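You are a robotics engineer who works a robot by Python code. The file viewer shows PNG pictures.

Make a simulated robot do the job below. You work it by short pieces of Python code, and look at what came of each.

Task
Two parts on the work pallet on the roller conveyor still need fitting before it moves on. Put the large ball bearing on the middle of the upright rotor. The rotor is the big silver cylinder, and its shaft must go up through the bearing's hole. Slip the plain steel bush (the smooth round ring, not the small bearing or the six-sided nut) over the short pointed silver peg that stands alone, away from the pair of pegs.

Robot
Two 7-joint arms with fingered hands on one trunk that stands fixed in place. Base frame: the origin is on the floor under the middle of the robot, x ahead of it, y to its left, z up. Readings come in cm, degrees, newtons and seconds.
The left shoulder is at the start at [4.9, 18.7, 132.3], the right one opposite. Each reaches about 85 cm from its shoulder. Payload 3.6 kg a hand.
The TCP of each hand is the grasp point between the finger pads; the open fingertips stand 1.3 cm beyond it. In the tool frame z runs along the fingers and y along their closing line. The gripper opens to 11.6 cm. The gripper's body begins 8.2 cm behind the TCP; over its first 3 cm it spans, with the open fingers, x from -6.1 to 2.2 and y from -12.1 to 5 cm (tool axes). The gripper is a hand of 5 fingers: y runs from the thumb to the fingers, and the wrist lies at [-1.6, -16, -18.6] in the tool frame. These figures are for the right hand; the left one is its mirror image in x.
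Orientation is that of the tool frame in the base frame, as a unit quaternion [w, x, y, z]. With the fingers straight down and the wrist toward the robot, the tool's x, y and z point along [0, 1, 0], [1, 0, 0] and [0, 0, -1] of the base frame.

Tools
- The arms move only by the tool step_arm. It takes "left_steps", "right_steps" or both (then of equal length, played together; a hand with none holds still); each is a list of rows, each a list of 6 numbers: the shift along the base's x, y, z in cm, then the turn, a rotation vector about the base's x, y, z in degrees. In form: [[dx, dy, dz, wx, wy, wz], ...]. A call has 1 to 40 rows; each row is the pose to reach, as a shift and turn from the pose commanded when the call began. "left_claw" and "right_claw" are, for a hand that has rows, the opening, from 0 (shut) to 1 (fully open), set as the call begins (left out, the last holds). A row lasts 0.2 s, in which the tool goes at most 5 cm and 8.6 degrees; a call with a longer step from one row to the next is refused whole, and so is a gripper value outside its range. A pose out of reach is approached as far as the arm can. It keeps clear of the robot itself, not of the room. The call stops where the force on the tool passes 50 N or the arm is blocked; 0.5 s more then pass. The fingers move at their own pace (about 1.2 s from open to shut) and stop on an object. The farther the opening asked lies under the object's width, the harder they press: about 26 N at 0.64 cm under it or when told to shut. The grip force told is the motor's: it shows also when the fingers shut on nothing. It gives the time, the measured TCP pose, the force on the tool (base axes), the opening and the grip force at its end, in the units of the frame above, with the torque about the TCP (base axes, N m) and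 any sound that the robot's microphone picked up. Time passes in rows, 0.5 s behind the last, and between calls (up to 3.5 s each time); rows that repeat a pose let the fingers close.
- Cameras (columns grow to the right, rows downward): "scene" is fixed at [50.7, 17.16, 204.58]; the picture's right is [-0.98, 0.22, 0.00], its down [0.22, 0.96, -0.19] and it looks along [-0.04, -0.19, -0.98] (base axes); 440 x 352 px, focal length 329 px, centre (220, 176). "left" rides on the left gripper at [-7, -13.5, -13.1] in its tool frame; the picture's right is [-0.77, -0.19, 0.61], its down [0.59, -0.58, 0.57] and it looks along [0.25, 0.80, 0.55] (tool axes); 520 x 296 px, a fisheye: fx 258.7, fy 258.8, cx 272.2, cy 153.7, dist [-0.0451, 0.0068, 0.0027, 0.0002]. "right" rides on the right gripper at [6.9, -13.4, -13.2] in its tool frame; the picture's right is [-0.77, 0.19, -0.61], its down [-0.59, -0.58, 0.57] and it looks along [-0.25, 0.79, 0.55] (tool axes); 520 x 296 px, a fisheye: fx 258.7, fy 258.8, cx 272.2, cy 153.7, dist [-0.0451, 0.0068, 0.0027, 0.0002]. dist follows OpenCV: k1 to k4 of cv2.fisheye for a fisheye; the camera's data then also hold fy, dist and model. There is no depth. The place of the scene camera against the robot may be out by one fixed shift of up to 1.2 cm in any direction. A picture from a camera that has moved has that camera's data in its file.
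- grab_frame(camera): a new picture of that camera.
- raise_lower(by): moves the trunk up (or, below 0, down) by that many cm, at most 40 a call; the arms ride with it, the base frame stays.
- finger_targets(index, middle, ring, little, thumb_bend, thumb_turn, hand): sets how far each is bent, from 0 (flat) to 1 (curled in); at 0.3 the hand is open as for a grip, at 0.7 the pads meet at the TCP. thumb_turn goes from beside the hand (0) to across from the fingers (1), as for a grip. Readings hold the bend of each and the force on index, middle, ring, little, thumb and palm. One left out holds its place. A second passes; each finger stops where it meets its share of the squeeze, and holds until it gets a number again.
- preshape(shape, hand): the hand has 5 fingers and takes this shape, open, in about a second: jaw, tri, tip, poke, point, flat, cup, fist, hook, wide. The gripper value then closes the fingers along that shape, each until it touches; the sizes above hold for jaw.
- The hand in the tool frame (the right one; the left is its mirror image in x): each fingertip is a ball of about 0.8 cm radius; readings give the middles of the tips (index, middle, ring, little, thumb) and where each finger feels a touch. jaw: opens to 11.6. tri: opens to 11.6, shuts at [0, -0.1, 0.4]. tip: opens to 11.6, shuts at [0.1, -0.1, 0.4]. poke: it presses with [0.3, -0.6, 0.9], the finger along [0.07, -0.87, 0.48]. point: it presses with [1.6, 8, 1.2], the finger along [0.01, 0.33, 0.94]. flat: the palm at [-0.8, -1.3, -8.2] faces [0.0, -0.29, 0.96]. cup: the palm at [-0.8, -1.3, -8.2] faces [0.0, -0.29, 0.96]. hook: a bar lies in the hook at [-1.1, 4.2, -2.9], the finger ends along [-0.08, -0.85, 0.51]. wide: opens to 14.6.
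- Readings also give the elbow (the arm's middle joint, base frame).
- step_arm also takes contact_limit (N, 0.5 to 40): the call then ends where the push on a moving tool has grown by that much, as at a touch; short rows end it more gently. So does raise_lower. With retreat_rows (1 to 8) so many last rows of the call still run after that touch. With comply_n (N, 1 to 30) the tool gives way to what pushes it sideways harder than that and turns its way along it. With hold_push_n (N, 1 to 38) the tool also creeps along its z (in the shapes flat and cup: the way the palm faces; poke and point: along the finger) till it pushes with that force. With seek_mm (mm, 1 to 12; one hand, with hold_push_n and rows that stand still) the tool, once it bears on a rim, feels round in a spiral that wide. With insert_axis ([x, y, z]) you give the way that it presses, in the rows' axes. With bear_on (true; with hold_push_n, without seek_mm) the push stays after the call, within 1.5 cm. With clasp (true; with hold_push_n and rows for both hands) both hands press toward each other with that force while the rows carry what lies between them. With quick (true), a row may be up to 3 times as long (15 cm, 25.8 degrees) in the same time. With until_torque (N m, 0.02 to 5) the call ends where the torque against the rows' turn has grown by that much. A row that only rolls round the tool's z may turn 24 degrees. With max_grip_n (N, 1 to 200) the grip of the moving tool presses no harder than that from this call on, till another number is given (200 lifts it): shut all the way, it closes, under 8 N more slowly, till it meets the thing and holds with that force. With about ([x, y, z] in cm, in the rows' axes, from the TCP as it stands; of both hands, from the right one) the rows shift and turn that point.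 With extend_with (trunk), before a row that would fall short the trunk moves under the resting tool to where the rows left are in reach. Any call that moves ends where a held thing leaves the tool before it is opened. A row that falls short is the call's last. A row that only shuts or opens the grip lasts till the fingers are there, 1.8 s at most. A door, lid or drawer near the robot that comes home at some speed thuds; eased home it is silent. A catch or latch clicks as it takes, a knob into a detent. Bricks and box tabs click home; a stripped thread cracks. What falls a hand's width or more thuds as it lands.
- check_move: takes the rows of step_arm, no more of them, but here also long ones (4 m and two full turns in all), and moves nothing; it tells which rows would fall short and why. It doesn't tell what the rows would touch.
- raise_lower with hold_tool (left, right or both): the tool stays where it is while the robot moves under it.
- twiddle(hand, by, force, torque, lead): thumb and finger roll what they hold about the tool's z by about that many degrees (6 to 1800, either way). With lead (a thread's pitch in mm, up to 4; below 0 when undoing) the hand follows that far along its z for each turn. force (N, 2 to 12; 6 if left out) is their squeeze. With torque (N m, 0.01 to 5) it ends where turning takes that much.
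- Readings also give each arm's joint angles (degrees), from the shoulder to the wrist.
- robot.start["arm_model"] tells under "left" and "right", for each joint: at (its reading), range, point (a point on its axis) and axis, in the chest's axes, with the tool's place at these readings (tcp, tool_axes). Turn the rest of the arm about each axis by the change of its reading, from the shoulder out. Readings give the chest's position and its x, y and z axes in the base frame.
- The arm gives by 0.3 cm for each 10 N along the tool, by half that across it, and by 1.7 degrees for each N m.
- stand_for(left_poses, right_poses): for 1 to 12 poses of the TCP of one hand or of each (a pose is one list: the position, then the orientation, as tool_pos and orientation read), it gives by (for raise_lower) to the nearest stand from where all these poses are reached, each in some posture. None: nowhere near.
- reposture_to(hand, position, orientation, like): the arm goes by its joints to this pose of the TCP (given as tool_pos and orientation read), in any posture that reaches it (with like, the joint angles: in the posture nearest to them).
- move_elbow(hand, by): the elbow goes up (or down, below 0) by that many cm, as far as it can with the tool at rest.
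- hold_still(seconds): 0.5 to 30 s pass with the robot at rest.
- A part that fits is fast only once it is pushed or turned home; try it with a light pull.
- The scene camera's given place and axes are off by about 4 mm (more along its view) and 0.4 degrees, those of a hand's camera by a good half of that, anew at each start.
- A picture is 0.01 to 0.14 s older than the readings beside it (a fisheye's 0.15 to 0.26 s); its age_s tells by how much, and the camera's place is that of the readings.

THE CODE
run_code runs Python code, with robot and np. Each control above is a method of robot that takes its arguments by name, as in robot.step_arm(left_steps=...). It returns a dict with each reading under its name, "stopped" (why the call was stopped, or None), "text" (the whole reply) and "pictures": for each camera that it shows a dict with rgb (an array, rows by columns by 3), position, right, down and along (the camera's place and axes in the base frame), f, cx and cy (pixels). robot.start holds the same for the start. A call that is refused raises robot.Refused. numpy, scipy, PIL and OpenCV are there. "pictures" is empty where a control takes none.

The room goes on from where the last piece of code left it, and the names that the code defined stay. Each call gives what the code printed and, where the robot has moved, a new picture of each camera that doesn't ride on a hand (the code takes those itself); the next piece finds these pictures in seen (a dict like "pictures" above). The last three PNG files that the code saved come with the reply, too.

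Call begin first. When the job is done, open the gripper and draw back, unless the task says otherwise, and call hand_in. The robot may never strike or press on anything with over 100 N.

Request:
begin()

```text
The code runs in /workdir/runs/start0.
time_s: 0.0
left_tool_pos: [56.33, 18.71, 140.42]
left_orientation: [-0.001, 0.707, 0.707, -0.001]
left_force: [-0.5, -0.1, 0.9]
left_ft_torque: [0.01, 0.01, 0.04]
left_gripper_width: 11.57
left_grasp_force: 0.0
left_shape: jaw
left_bend: [0.3, 0.3, 0.3, 0.3, 0.3, 0.98]
left_finger forces: [0.1, 0.0, 0.0, 0.1, 0.0, 0.1]
left_fingertips: [[-0.86, 6.65, 0.46], [1.07, 6.64, 0.45], [2.79, 6.58, 0.05], [4.41, 6.62, -1.97], [-0.07, -6.69, 0.39]]
left_joint angles: [83.4, 54.0, -20.0, 96.6, 57.0, -109.4, 39.2]
left_elbow: [30.88, 35.74, 136.72]
right_tool_pos: [55.21, -23.19, 145.45]
right_orientation: [0.0, 0.707, 0.707, 0.0]
right_force: [-0.8, 0.2, -0.3]
right_ft_torque: [0.0, 0.01, 0.0]
right_gripper_width: 11.59
right_grasp_force: 0.0
right_shape: jaw
right_bend: [0.3, 0.3, 0.3, 0.3, 0.3, 0.98]
right_finger forces: [0.0, 0.0, 0.0, 0.0, 0.1, 0.1]
right_fingertips: [[0.9, 6.6, 0.51], [-0.97, 6.56, 0.45], [-2.8, 6.69, -0.03], [-4.48, 6.56, -2.08], [0.05, -6.73, 0.34]]
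right_joint angles: [90.3, 62.3, -23.7, 88.9, 64.9, -107.0, 33.5]
right_elbow: [27.87, -38.15, 140.76]
trunk travel left (down, up): [-50.0, 26.2]
chest position: [0.95, 0.06, 130.71]
chest axes: [[0.9995, -0.0002, -0.0303], [0.0002, 1.0, 0.0], [0.0303, 0.0, 0.9995]]
at 0 s; pictures: scene
```

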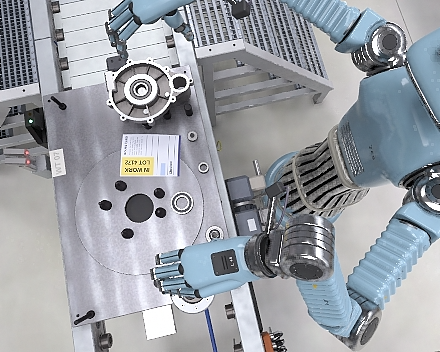

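```python
from PIL import Image
import cv2, json
def save(p,name,s=3):
    im=Image.fromarray(p['rgb']); im=im.resize((im.width*s,im.height*s),Image.LANCZOS); im.save(name)
print(robot.start.keys())
print(robot.start['arm_model'])
P={}
for c in ['scene','left','right']:
    r=robot.grab_frame(camera=c)
    p=r['pictures'][c]; P[c]=p
    print({k:v for k,v in p.items() if k!='rgb'})
    save(p,c+'.png')
```

```text
dict_keys(['stopped', 'text', 'time_s', 'left_tool_pos', 'left_orientation', 'left_force', 'left_ft_torque', 'left_gripper_width', 'left_grasp_force', 'left_shape', 'left_bend', 'left_finger forces', 'left_fingertips', 'left_joint angles', 'left_elbow', 'right_tool_pos', 'right_orientation', 'right_force', 'right_ft_torque', 'right_gripper_width', 'right_grasp_force', 'right_shape', 'right_bend', 'right_finger forces', 'right_fingertips', 'right_joint angles', 'right_elbow', 'trunk travel left (down, up)', 'chest position', 'chest axes', 'pictures', 'arm_model'])
{'left': {'at': [83.36, 54.05, -20.03, 96.58, 56.99, -109.42, 39.24], 'range': [[-66.0, 170.0], [-23.0, 147.0], [-147.0, 147.0], [2.0, 144.0], [-164.0, 164.0], [-115.0, 115.0], [-172.0, 172.0]], 'point': [[1.96, 12.46, 0.01], [3.95, 18.74, 1.71], [11.39, 24.36, 2.54], [29.66, 35.93, 6.78], [34.09, 32.0, 14.43], [38.38, 20.33, 29.56], [42.58, 20.33, 26.0]], 'axis': [[0.0001, -0.9553, -0.2955], [0.1153, -0.2935, 0.949], [-0.7947, -0.6004, -0.0891], [0.5204, -0.5984, -0.6092], [-0.2193, 0.5958, -0.7726], [-0.4086, -0.7752, -0.4818], [-0.7627, 0.0, 0.6468]], 'slides': [False, False, False, False, False, False, False], 'tcp': [54.94, 18.71, 11.41], 'tool_axes': [[-0.0006, 1.0, -0.0007], [0.9996, 0.0007, 0.0296], [0.0296, -0.0007, -0.9996]]}, 'right': {'at': [90.35, 62.32, -23.68, 88.85, 64.89, -106.95, 33.52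], 'range': [[-66.0, 170.0], [-23.0, 147.0], [-147.0, 147.0], [2.0, 144.0], [-164.0, 164.0], [-115.0, 115.0], [-172.0, 172.0]], 'point': [[1.96, -12.45, 0.01], [3.97, -18.66, 1.94], [10.57, -24.98, 3.94], [26.79, -38.16, 10.92], [31.53, -35.3, 18.84], [37.26, -24.95, 34.45], [41.46, -24.95, 30.9]], 'axis': [[-0.0001, -0.9553, 0.2956], [0.0064, -0.2955, -0.9553], [0.7054, -0.6758, 0.2138], [-0.6517, -0.4997, 0.5707], [0.2929, 0.5282, 0.797], [0.3571, -0.8337, 0.4213], [0.763, 0.0002, -0.6464]], 'slides': [False, False, False, False, False, False, False], 'tcp': [53.83, -23.33, 16.31], 'tool_axes': [[-0.0001, 1.0, 0.0001], [0.9995, 0.0001, 0.0302], [0.0302, 0.0001, -0.9995]]}}
{'position': array([ 50.7 ,  17.16, 204.58]), 'right': array([-0.9753,  0.2207,  0.    ]), 'down': array([ 0.2166,  0.9572, -0.1919]), 'along': array([-0.0424, -0.1872, -0.9814]), 'f': 328.9, 'cx': 220.0, 'cy': 176.0, 'age_s': 0.112}
{'position': array([ 42.82,  11.76, 153.54]), 'right': array([-0.1878, -0.769 , -0.611 ]), 'down': array([-0.5778,  0.5895, -0.5644]), 'along': array([ 0.7942,  0.2471, -0.555 ]), 'f': 258.7, 'cx': 272.2, 'cy': 153.7, 'fy': 258.8, 'dist': array([-0.0451,  0.0068,  0.0027,  0.0002]), 'model': 'fisheye', 'age_s': 0.171}
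{'position': array([ 41.82, -16.45, 158.64]), 'right': array([ 0.1889, -0.769 ,  0.6107]), 'down': array([-0.5773, -0.59  , -0.5644]), 'along': array([ 0.7944, -0.246 , -0.5554]), 'f': 258.7, 'cx': 272.2, 'cy': 153.7, 'fy': 258.8, 'dist': array([-0.0451,  0.0068,  0.0027,  0.0002]), 'model': 'fisheye', 'age_s': 0.171}
at 0 s; pictures: scene.png, left.png, right.png
```

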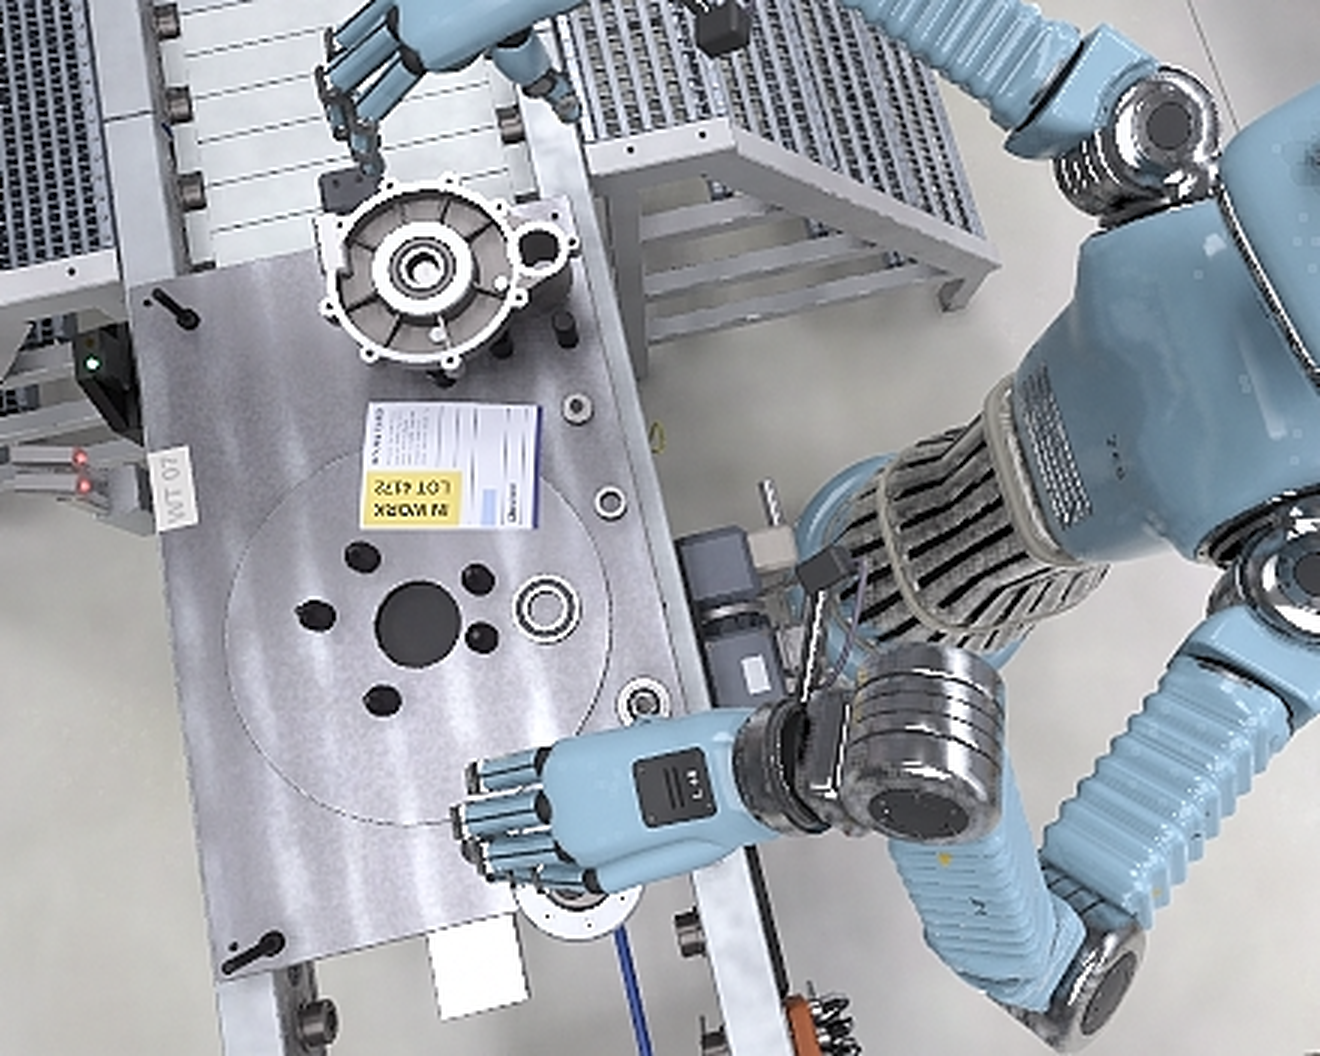

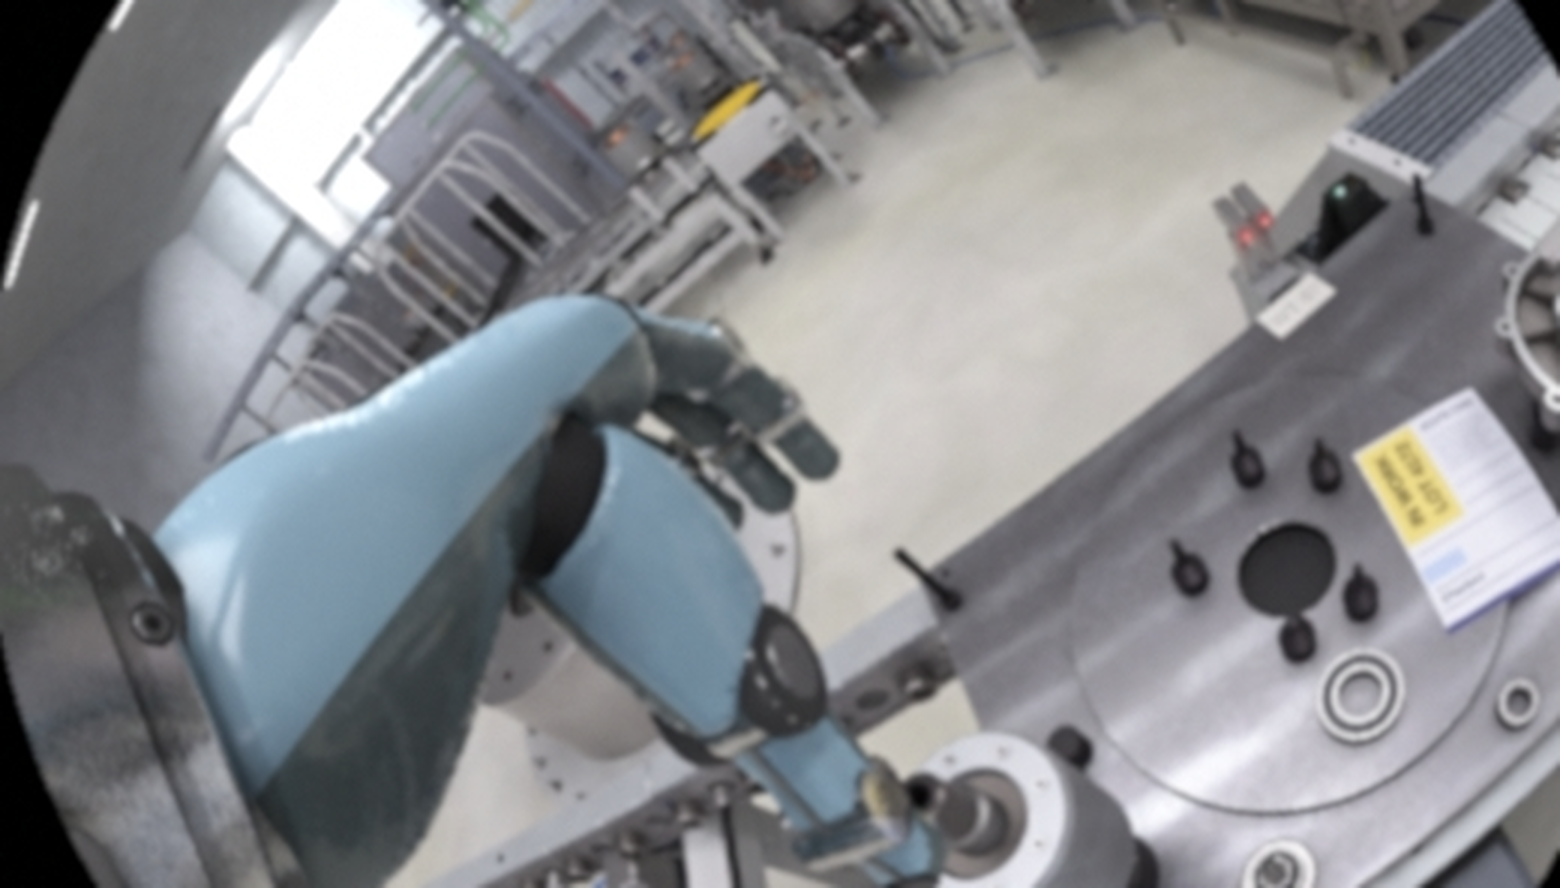

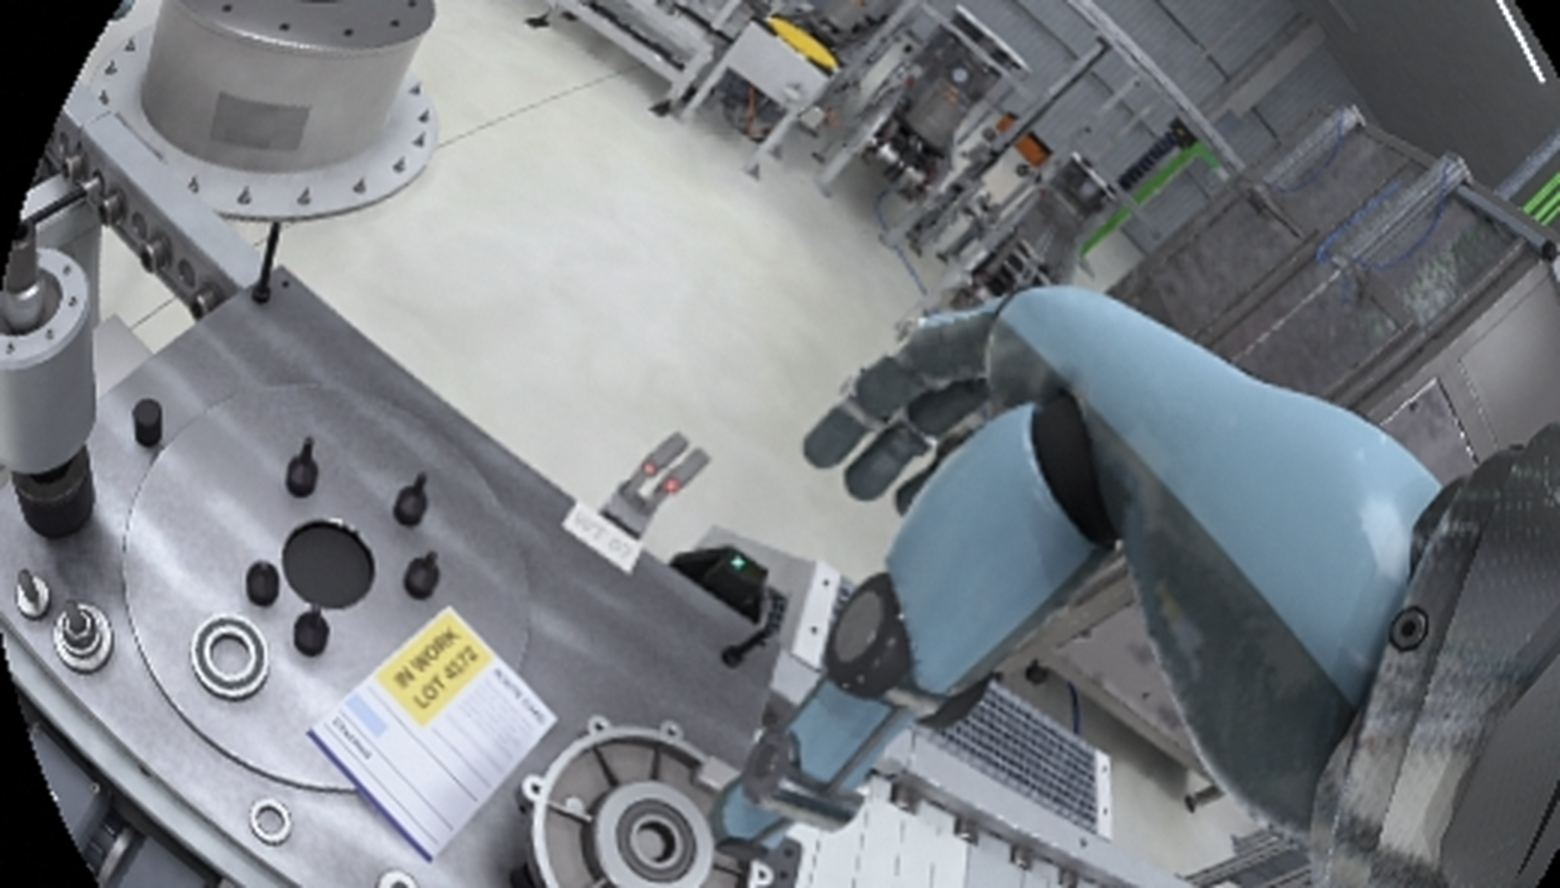

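```python
from scipy.spatial.transform import Rotation as Rot
def axes(p):
    M=np.stack([p['right'],p['down'],p['along']],1).astype(float)
    U,S,Vt=np.linalg.svd(M); return U@Vt
def ray(p,u,v):
    if p.get('model')=='fisheye':
        x=(u-p['cx'])/p['f']; y=(v-p['cy'])/p['fy']
        td=np.hypot(x,y); k=p['dist']; t=td
        for i in range(20):
            t=td/(1+k[0]*t**2+k[1]*t**4+k[2]*t**6+k[3]*t**8)
        d=np.array([x/td*np.sin(t),y/td*np.sin(t),np.cos(t)]) if td>1e-9 else np.array([0,0,1.])
    else:
        d=np.array([(u-p['cx'])/p['f'],(v-p['cy'])/p['f'],1.]); d/=np.linalg.norm(d)
    return np.array(p['position'],float), axes(p)@d
def proj(p,X):
    X=np.atleast_2d(np.array(X,float))
    d=(X-p['position'])@axes(p)
    if p.get('model')=='fisheye':
        r=np.hypot(d[:,0],d[:,1]); t=np.arctan2(r,d[:,2]); k=p['dist']
        td=t*(1+k[0]*t**2+k[1]*t**4+k[2]*t**6+k[3]*t**8)
        r=np.maximum(r,1e-9)
        o=np.stack([p['cx']+p['f']*td*d[:,0]/r,p['cy']+p['fy']*td*d[:,1]/r],1)
    else:
        o=np.stack([p['cx']+p['f']*d[:,0]/d[:,2],p['cy']+p['f']*d[:,1]/d[:,2]],1)
    return o if len(o)>1 else o[0]
def tri(obs):
    A=np.zeros((3,3)); b=np.zeros(3); rs=[]
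    for p,u,v in obs:
        o,d=ray(p,u,v); M=np.eye(3)-np.outer(d,d); A+=M; b+=M@o; rs.append((o,d,M))
    X=np.linalg.solve(A,b)
    return X,[round(float(np.linalg.norm(M@(X-o))),2) for o,d,M in rs]
def onz(p,u,v,z):
    o,d=ray(p,u,v); return o+d*(z-o[2])/d[2]
def s3(u,v,s=3): return ((u+.5)/s-.5,(v+.5)/s-.5)
np.set_printoptions(precision=2,suppress=True,linewidth=150)
P0=dict(P)
print('bearing',tri([(P['scene'],*s3(547,609)),(P['left'],*s3(1361,696)),(P['right'],*s3(230,655))]))
print('bush',tri([(P['scene'],*s3(610,502)),(P['left'],*s3(1518,702)),(P['right'],*s3(270,821))]))
print('hole',tri([(P['scene'],*s3(418,624)),(P['left'],*s3(1287,569)),(P['right'],*s3(328,564))]))
print('smallb',tri([(P['scene'],*s3(644,703)),(P['left'],*s3(1282,874)),(P['right'],*s3(83,638))]))
print('rotor tip',tri([(P['left'],*s3(925,795)),(P['right'],*s3(22,232))]))
print('card corner',tri([(P['scene'],*s3(361,527)),(P['left'],*s3(1354,455)),(P['right'],*s3(450,607))]))
print('housing',tri([(P['scene'],*s3(423,266)),(P['right'],*s3(652,842))]))
```

```text
bearing (array([61.73,  1.1 , 89.72]), [1.02, 0.09, 0.95])
bush (array([51.84, -9.96, 88.29]), [0.95, 0.16, 0.85])
hole (array([76.81, -0.65, 88.5 ]), [0.83, 0.13, 0.81])
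smallb (array([53.14, 14.14, 87.31]), [1.08, 0.29, 0.8])
rotor tip (array([ 62.28,  27.33, 118.89]), [0.45, 0.45])
card corner (array([ 81.17, -13.34,  89.43]), [0.76, 0.24, 0.84])
housing (array([ 65.73, -37.73, 102.1 ]), [0.29, 0.29])
at 0 s; pictures: none, as the robot has not moved
```

```python
S=dict(robot.start)
def upd(r):
    for k,v in r.items():
        if k not in('pictures',): S[k]=v
    return r
def pose(h):
    q=S[h+'_orientation']; return np.array(S[h+'_tool_pos'],float), Rot.from_quat([q[1],q[2],q[3],q[0]])
def quat(R):
    q=R.as_quat(); return [float(q[3]),float(q[0]),float(q[1]),float(q[2])]
CMD={h:pose(h) for h in('left','right')}
def rows_to(h,pos,R=None,step=3.0,astep=6.0,frm=None):
    p0,R0=frm or pose(h)
    if R is None: R=R0
    d=np.array(pos,float)-p0; w=(R*R0.inv()).as_rotvec(degrees=True)
    n=int(max(1,np.ceil(np.linalg.norm(d)/step),np.ceil(np.linalg.norm(w)/astep)))
    return [[float(x) for x in np.r_[d,w]*(i+1)/n] for i in range(n)]
def brief(h,r=None):
    p,R=pose(h)
    print(h,'pos',p,'q',np.array(S[h+'_orientation']).round(3).tolist(),'F',S[h+'_force'],'T',S[h+'_ft_torque'],'w',S[h+'_gripper_width'],'g',S[h+'_grasp_force'],'ff',S[h+'_finger forces'],'stop',S['stopped'])
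def go(h,pos,R=None,step=3.0,astep=6.0,quiet=False,**kw):
    rows=rows_to(h,pos,R,step,astep)
    assert len(rows)<=40
    r=upd(robot.step_arm(**{h+'_steps':rows},**kw))
    if not quiet: brief(h)
    return r
def grab(c,name=None,s=3):
    r=robot.grab_frame(camera=c); p=r['pictures'][c]
    if name: save(p,name,s)
    return p
rows=rows_to('left',[45,45,142])
print(robot.check_move(left_steps=rows)['text'])
r=go('left',[45,45,142]); print(r['text'])
P1={c:grab(c,c+'.png') for c in['left','scene']}
```

```text
every row is in reach
left fingertips at the last pose, as now bent (base frame): [[51.5, 44.1, 141.6], [51.5, 46.0, 141.6], [51.5, 47.8, 142.1], [51.5, 49.4, 144.0], [38.2, 45.0, 141.7]]
left pos [ 45.04  44.96 142.06] q [0.0, 0.707, 0.707, -0.001] F [-0.3, 0.1, 0.0] T [0.02, 0.0, 0.01] w 11.57 g 0.0 ff [0.1, 0.0, 0.0, 0.1, 0.0, 0.0] stop None
time_s: 2.6
left_tool_pos: [45.04, 44.96, 142.06]
left_orientation: [0.0, 0.707, 0.707, -0.001]
left_force: [-0.3, 0.1, 0.0]
left_ft_torque: [0.02, 0.0, 0.01]
left_gripper_width: 11.57
left_grasp_force: 0.0
left_shape: jaw
left_bend: [0.3, 0.3, 0.3, 0.3, 0.3, 0.98]
left_finger forces: [0.1, 0.0, 0.0, 0.1, 0.0, 0.0]
left_fingertips: [[-0.86, 6.65, 0.46], [1.07, 6.64, 0.45], [2.79, 6.58, 0.05], [4.41, 6.62, -1.97], [-0.07, -6.69, 0.39]]
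left_joint angles: [47.4, 96.3, 6.4, 87.6, 90.1, -92.8, 10.3]
left_elbow: [10.76, 49.13, 138.11]
right_tool_pos: [55.24, -23.19, 145.44]
right_orientation: [-0.001, 0.707, 0.707, -0.001]
right_force: [-0.6, -0.2, -0.2]
right_ft_torque: [0.02, 0.01, -0.01]
right_gripper_width: 11.59
right_grasp_force: 0.1
right_shape: jaw
right_bend: [0.3, 0.3, 0.3, 0.3, 0.3, 0.98]
right_finger forces: [0.1, 0.0, 0.1, 0.1, 0.0, 0.0]
right_fingertips: [[0.9, 6.6, 0.51], [-0.97, 6.56, 0.45], [-2.8, 6.69, -0.03], [-4.48, 6.56, -2.08], [0.05, -6.73, 0.34]]
right_joint angles: [90.9, 62.2, -23.8, 88.4, 64.9, -107.2, 33.3]
right_elbow: [28.05, -38.07, 140.67]
left joints allow a turn about the tool's z of: [50.0, -50.0]
trunk travel left (down, up): [-50.0, 26.2]
chest position: [1.04, 0.02, 130.53]
chest axes: [[0.9995, 0.0001, -0.0314], [-0.0001, 1.0, 0.0002], [0.0314, -0.0002, 0.9995]]
at 3 s; pictures: scene, left.png, scene.png
```

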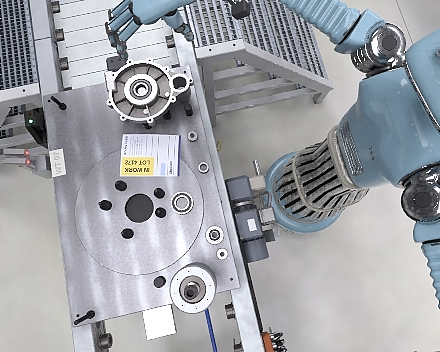

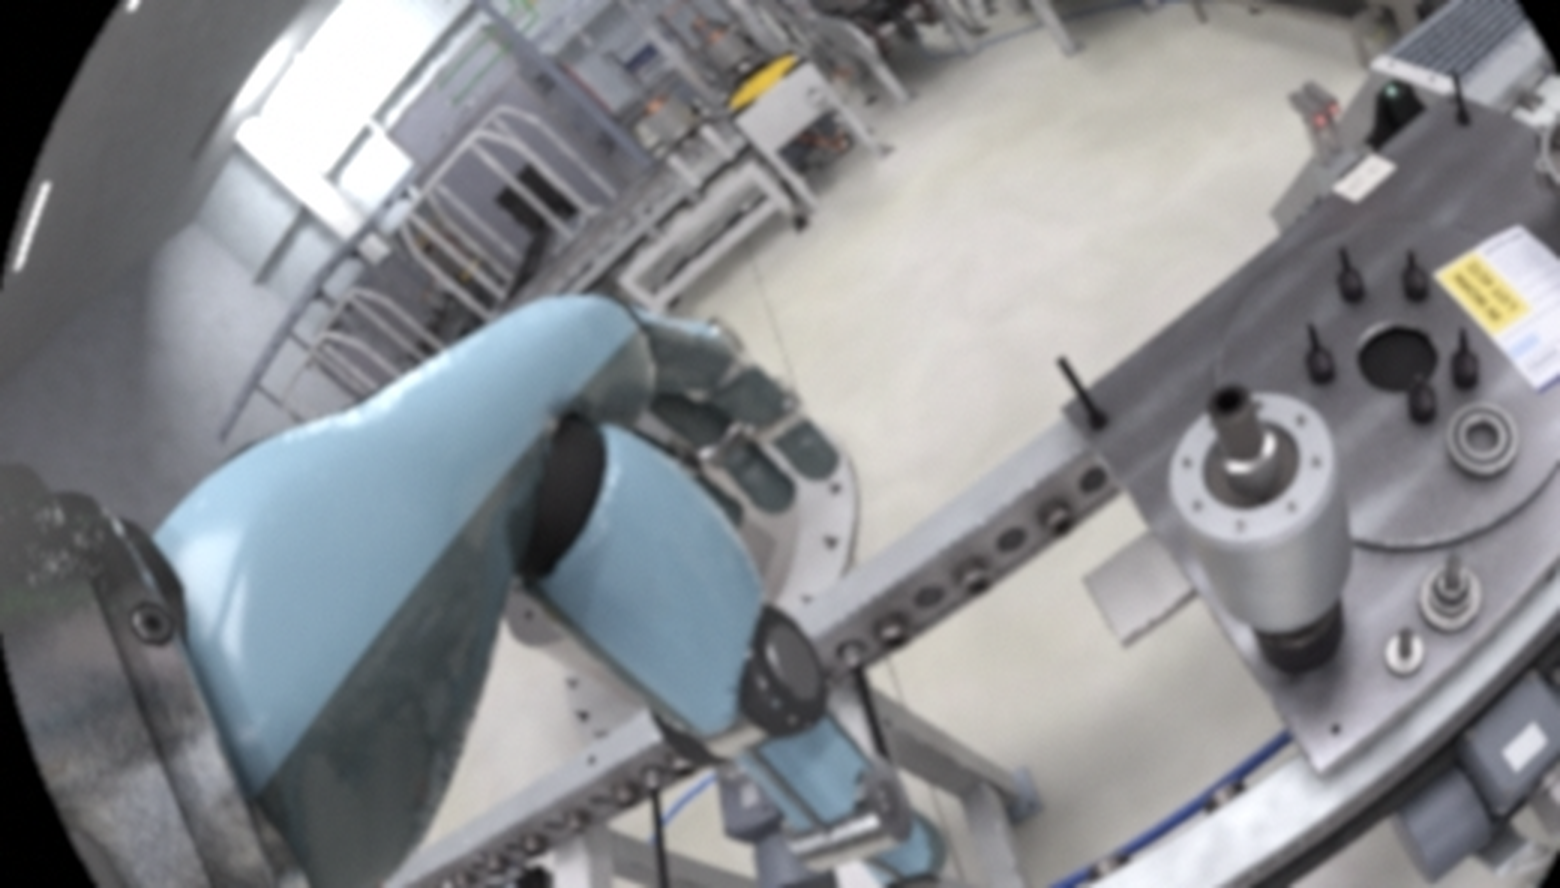

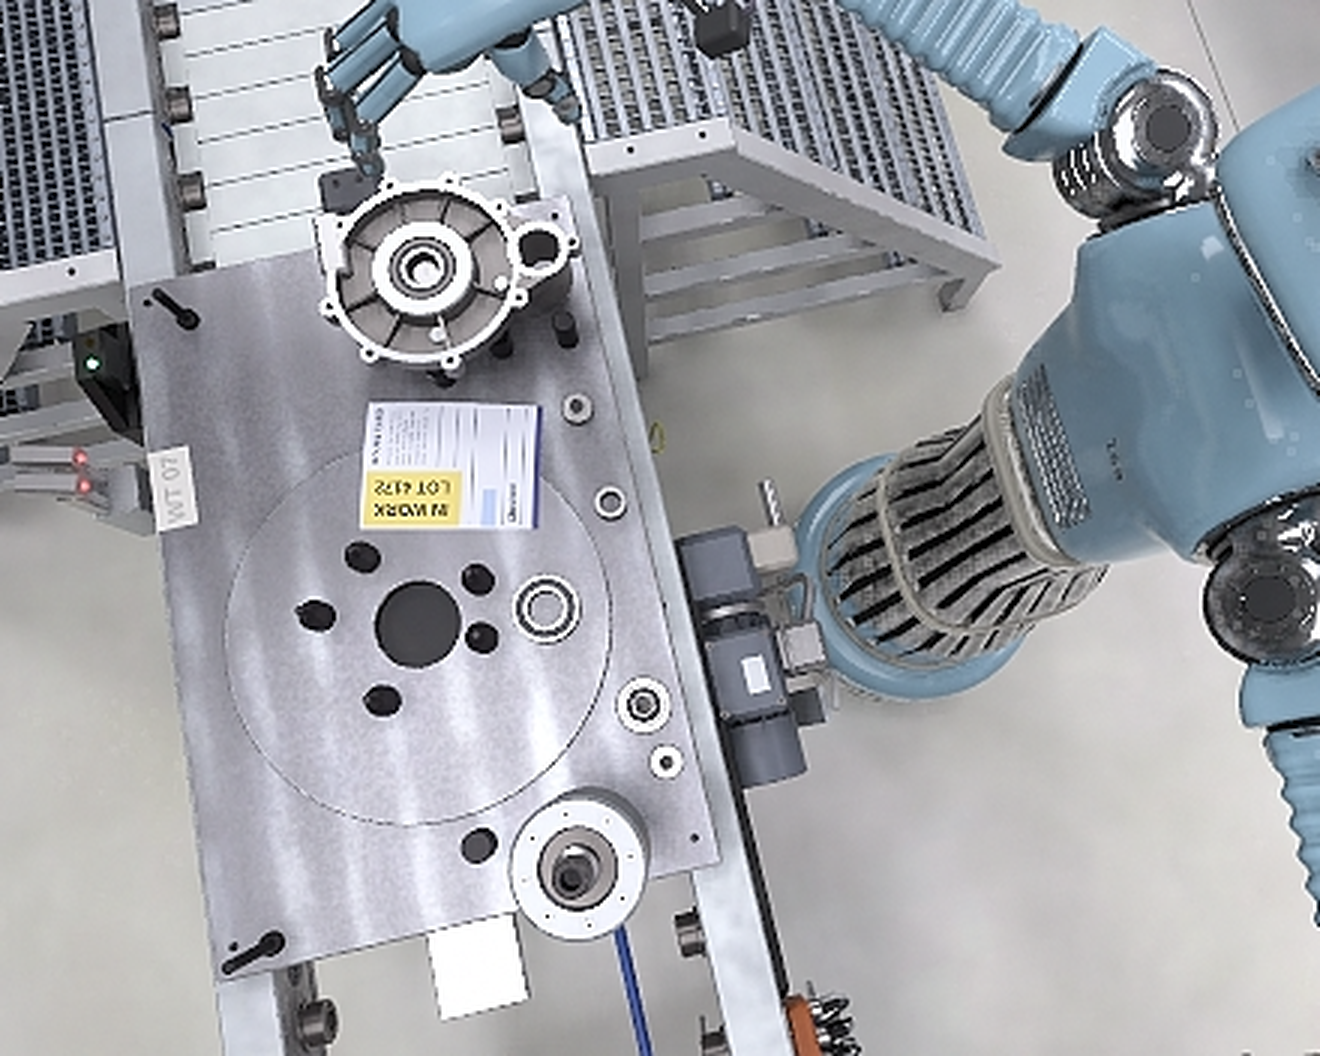

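```python
Rdown=Rot.from_matrix(np.array([[0,1,0],[1,0,0],[0,0,-1]]).T)
print(robot.check_move(right_steps=rows_to('right',[50,-22,113],Rdown))['text'])
r=go('right',[50,-22,113],Rdown); print(S['right_joint angles'],S['right_elbow'])
VR=[grab('right','right.png')]
```

```text
every row is in reach
right fingertips at the last pose, as now bent (base frame): [[56.6, -21.2, 112.5], [56.6, -23.1, 112.5], [56.6, -24.9, 113.0], [56.6, -26.5, 115.0], [43.3, -22.1, 112.6]]
right pos [ 49.94 -22.1  113.  ] q [-0.001, 0.707, 0.707, 0.001] F [0.2, -0.5, -0.3] T [-0.02, 0.02, 0.02] w 11.59 g 0.0 ff [0.1, 0.0, 0.0, 0.1, 0.0, 0.1] stop None
[39.8, 74.4, -29.7, 131.5, 45.7, -77.0, 61.7] [17.72, -47.14, 126.14]
at 5 s; pictures: scene, right.png
```

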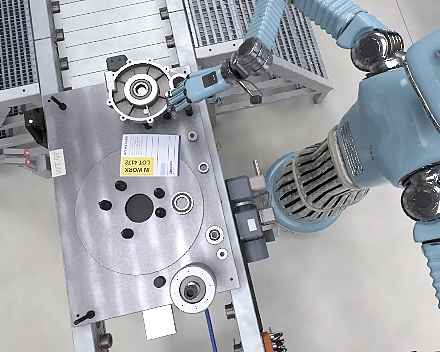

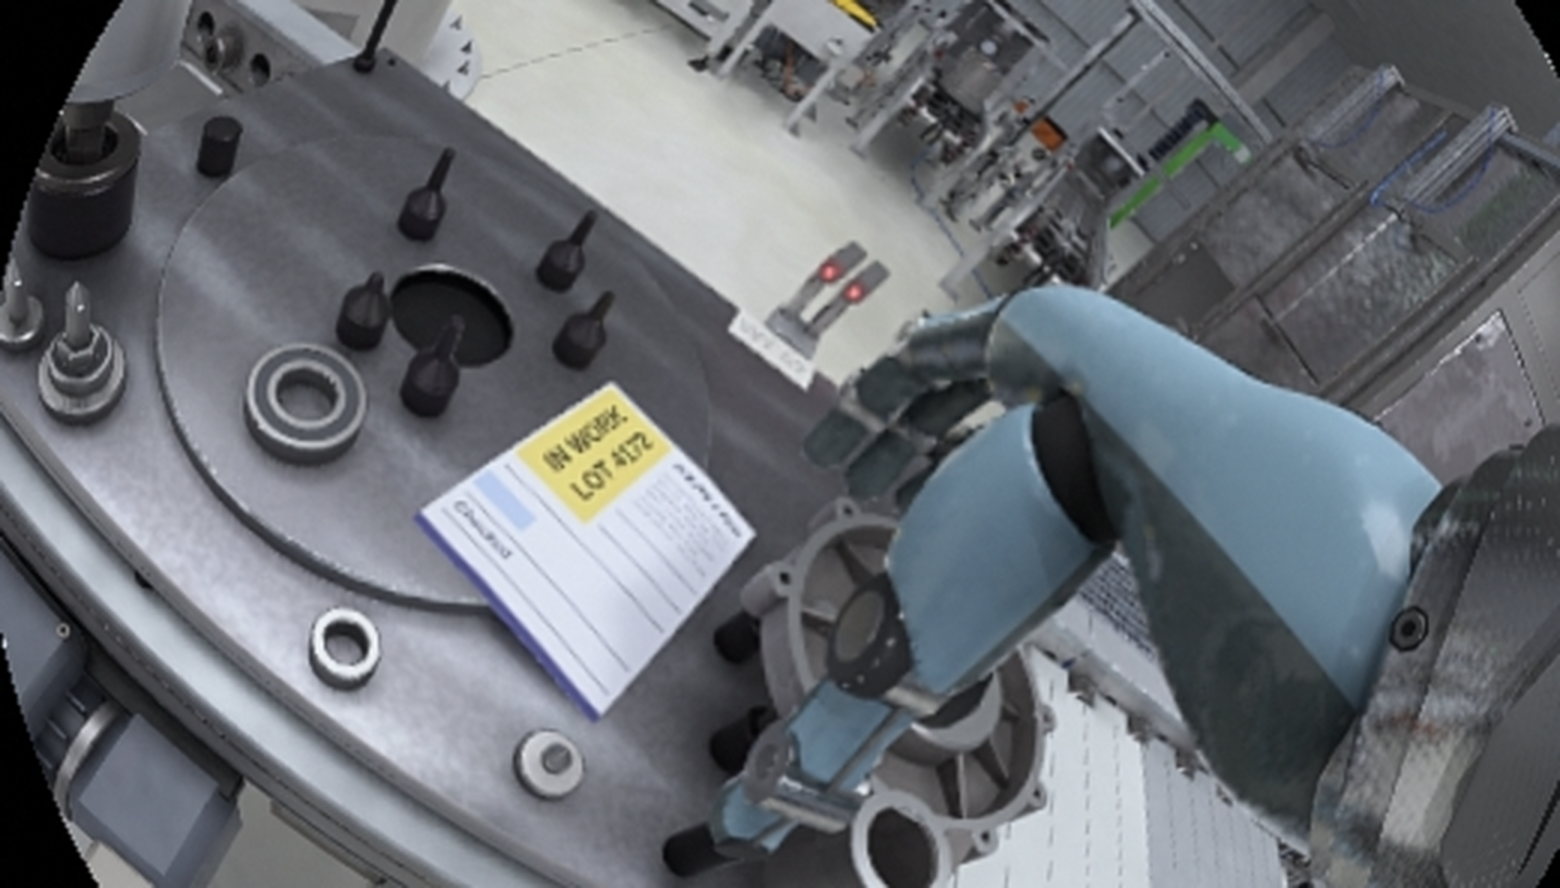

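```python
def crop(p,name,c,half=40,s=10):
    u,v=int(round(c[0])),int(round(c[1]))
    im=Image.fromarray(p['rgb']).crop((u-half,v-half,u+half,v+half)).resize((2*half*s,2*half*s),Image.BICUBIC); im.save(name); return (u-half,v-half,s)
r=go('right',[47,-14,101],Rdown); print(S['right_joint angles'],S['right_elbow'])
robot.hold_still(seconds=0.5)
VR.append(grab('right','r1.png'))
r=go('right',[43,-22,100],Rdown); print(S['right_joint angles'],S['right_elbow'])
robot.hold_still(seconds=0.5)
VR.append(grab('right','r2.png'))
```

```text
right pos [ 46.96 -13.98 101.  ] q [0.0, 0.707, 0.707, 0.0] F [-0.1, -0.7, 0.7] T [-0.01, 0.0, 0.0] w 11.59 g 0.1 ff [0.1, 0.0, 0.0, 0.0, 0.0, 0.0] stop None
[33.5, 55.2, -46.3, 133.0, 16.9, -83.7, 70.0] [19.59, -41.94, 115.59]
right pos [ 42.94 -22.06 100.02] q [-0.001, 0.707, 0.707, 0.001] F [-0.4, -0.6, -0.4] T [0.01, 0.04, 0.01] w 11.59 g 0.1 ff [0.0, 0.0, 0.0, 0.1, 0.1, 0.0] stop None
[18.7, 73.0, -39.7, 138.4, 17.4, -68.0, 72.9] [11.57, -48.12, 121.56]
at 9 s; pictures: scene, r1.png, r2.png
```

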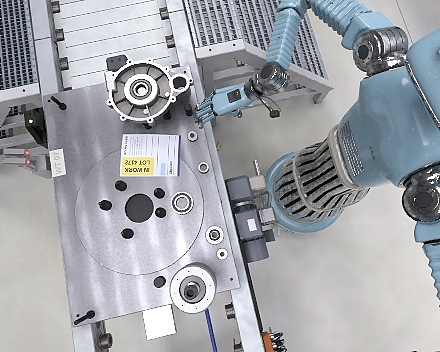

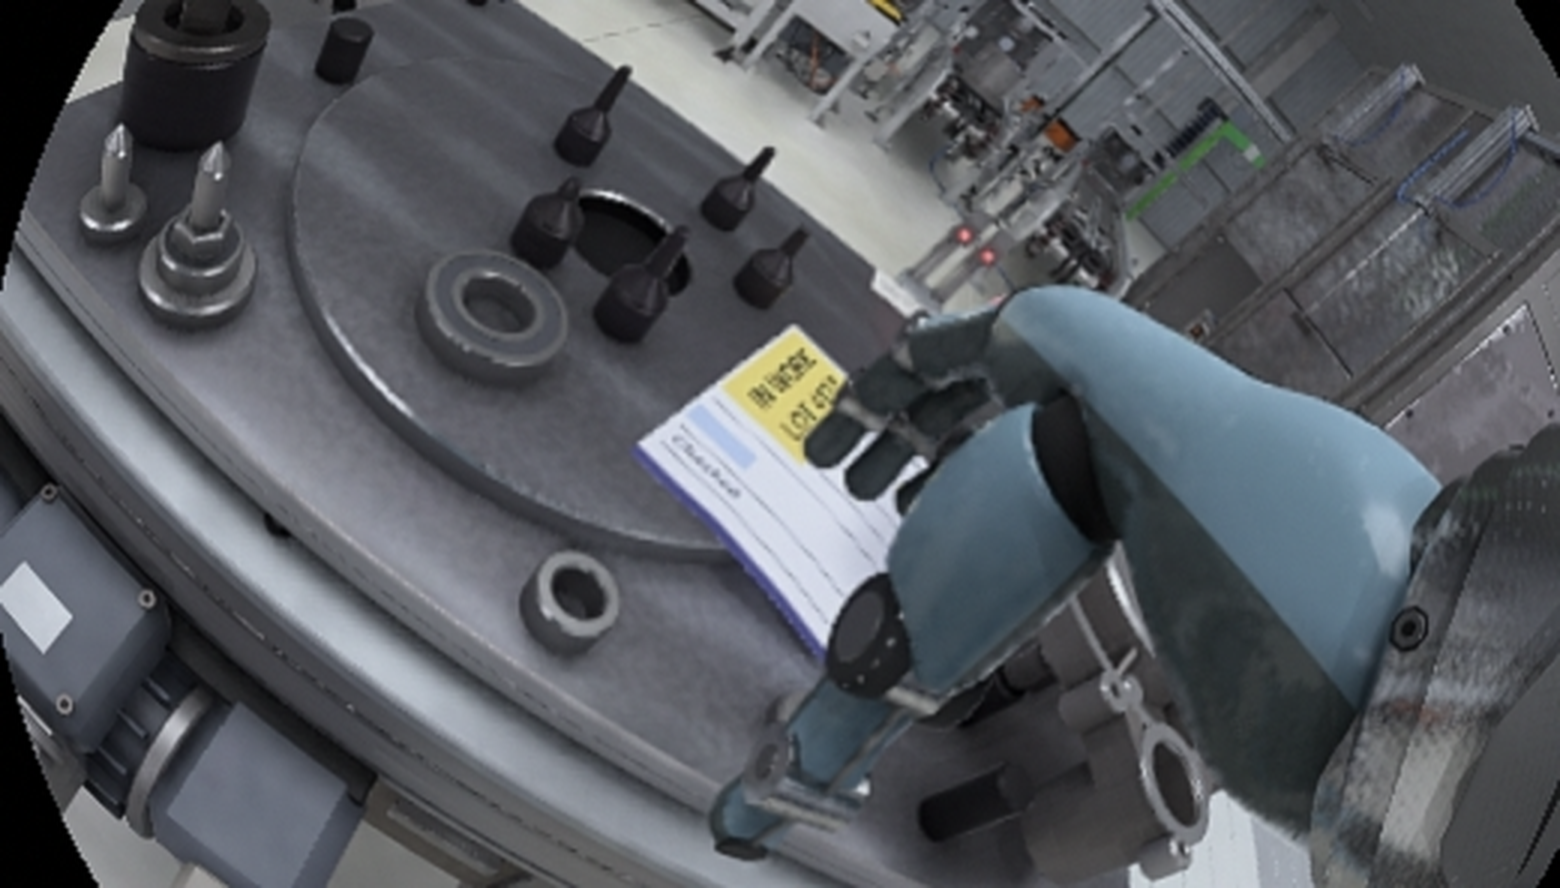

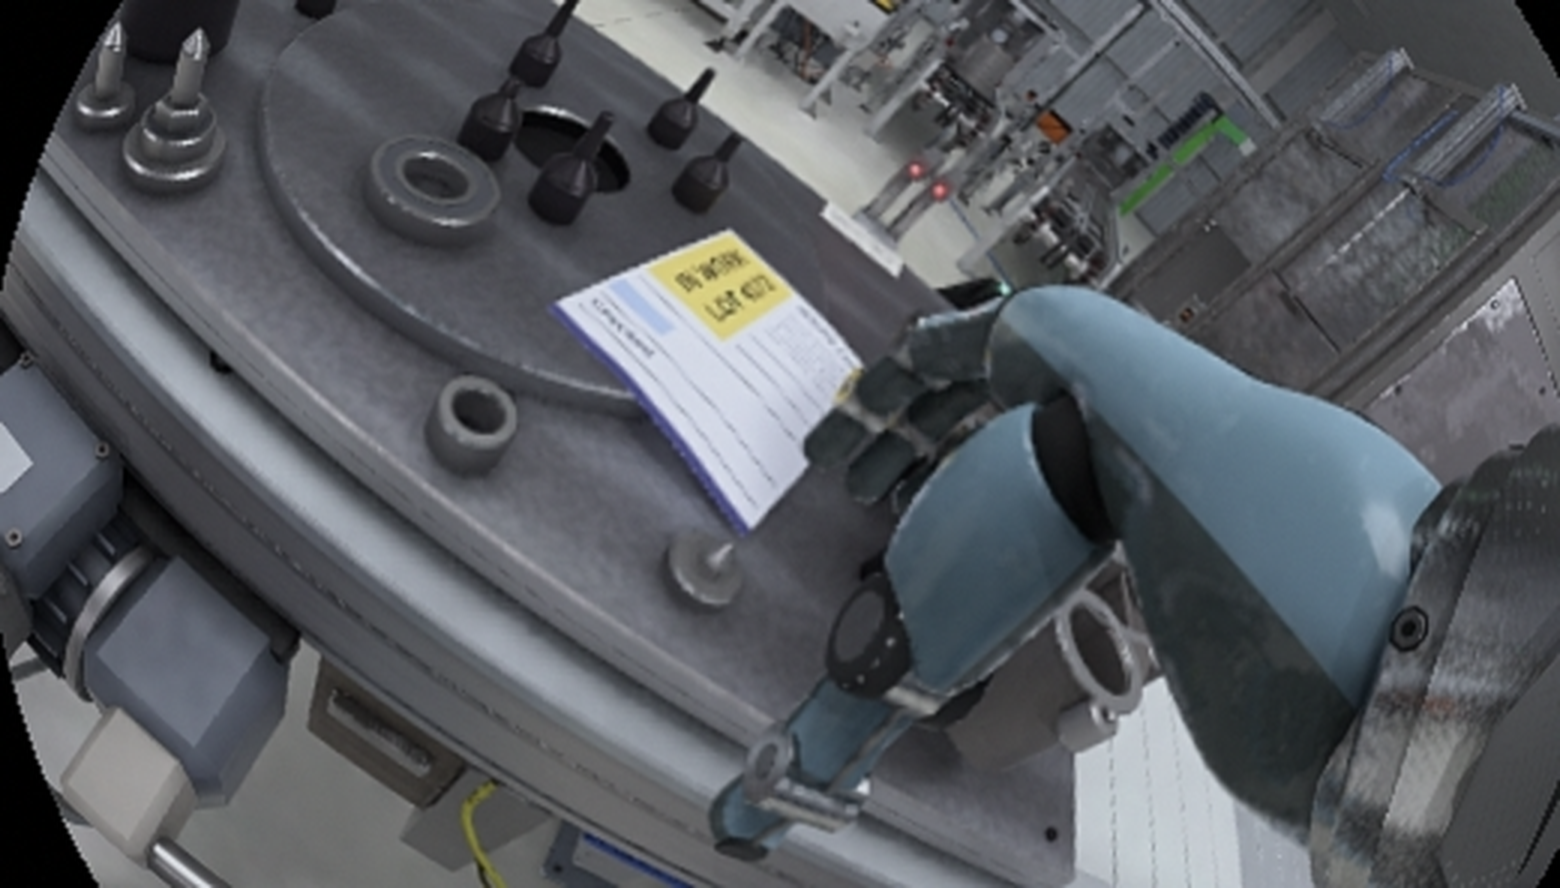

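```python
print('bush top',tri([(VR[0],*s3(345,642)),(VR[1],*s3(578,594)),(VR[2],*s3(478,411)),(P0['right'],*s3(270,821))]))
print('bearing top',tri([(VR[0],*s3(306,394)),(VR[1],*s3(497,305)),(VR[2],*s3(435,178)),(P0['right'],*s3(230,653))]))
print('peg tip',tri([(VR[0],*s3(562,757)),(VR[2],*s3(733,543))]))
print('peg base',tri([(VR[0],*s3(551,762)),(VR[2],*s3(708,567))]))
print('pair tip',tri([(VR[0],*s3(77,283)),(VR[1],*s3(220,143)),(VR[2],*s3(200,28))]))
def virt(p,X,halfcm=4,N=600,up=(0,0,1)):
    o=np.array(p['position'],float); X=np.array(X,float); a=X-o; D=np.linalg.norm(a); a/=D
    rt=np.cross(a,up); 
    if np.linalg.norm(rt)<0.05: rt=np.cross(a,[1,0,0])
    rt/=np.linalg.norm(rt); dn=np.cross(a,rt)
    f=N/2/(halfcm/D)
    uu,vv=np.meshgrid(np.arange(N),np.arange(N))
    pts=o+(a[None]+((uu.ravel()-N/2)/f)[:,None]*rt+((vv.ravel()-N/2)/f)[:,None]*dn)*D
    m=proj(p,pts).reshape(N,N,2).astype(np.float32)
    im=cv2.remap(p['rgb'],m[...,0],m[...,1],cv2.INTER_CUBIC)
    return dict(rgb=im,position=o,right=rt,down=dn,along=a,f=f,cx=N/2,cy=N/2)
def circ(c,r,n=60,R=None):
    t=np.linspace(0,2*np.pi,n,endpoint=False); q=np.stack([r*np.cos(t),r*np.sin(t),0*t],1)
    if R is not None: q=R.apply(q)
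    return np.array(c,float)+q
def draw(v,pts,col=(255,0,0),rad=1):
    for u,w in np.atleast_2d(proj(v,pts)):
        cv2.circle(v['rgb'],(int(round(u*16)),int(round(w*16))),rad*16,col,-1,cv2.LINE_AA,4)
def stretch(v):
    im=v['rgb'].astype(float); lo,hi=np.percentile(im,[0.5,99.7]); v['rgb']=np.ascontiguousarray(np.clip((im-lo)/(hi-lo)*255,0,255).astype(np.uint8)); return v
def sheet(vs,name,cols=3):
    ims=[v['rgb'] for v in vs]
    while len(ims)%cols: ims.append(np.zeros_like(ims[0]))
    Image.fromarray(np.vstack([np.hstack(ims[i:i+cols]) for i in range(0,len(ims),cols)])).save(name)
Xb=tri([(VR[0],*s3(345,642)),(VR[1],*s3(578,594)),(VR[2],*s3(478,411))])[0]
XB=tri([(VR[0],*s3(306,394)),(VR[1],*s3(497,305)),(VR[2],*s3(435,178))])[0]
Xp=tri([(VR[0],*s3(551,762)),(VR[2],*s3(708,567))])[0]
vb=[stretch(virt(p,Xb,3.5,500)) for p in VR]; vB=[stretch(virt(p,XB,6,500)) for p in VR]; vp=[stretch(virt(p,Xp,4,500)) for p in VR]
sheet(vb+vB+vp,'a.png')
```

```text
bush top (array([ 52.62, -10.27,  88.6 ]), [0.12, 0.05, 0.02, 0.12])
bearing top (array([62.75,  0.8 , 89.76]), [0.09, 0.02, 0.06, 0.06])
peg tip (array([ 53.56, -22.68,  90.46]), [0.0, 0.0])
peg base (array([ 54.32, -22.9 ,  87.52]), [0.05, 0.05])
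pair tip (array([54.23, 14.17, 94.32]), [0.06, 0.03, 0.08])
at 9 s; pictures: a.png
```

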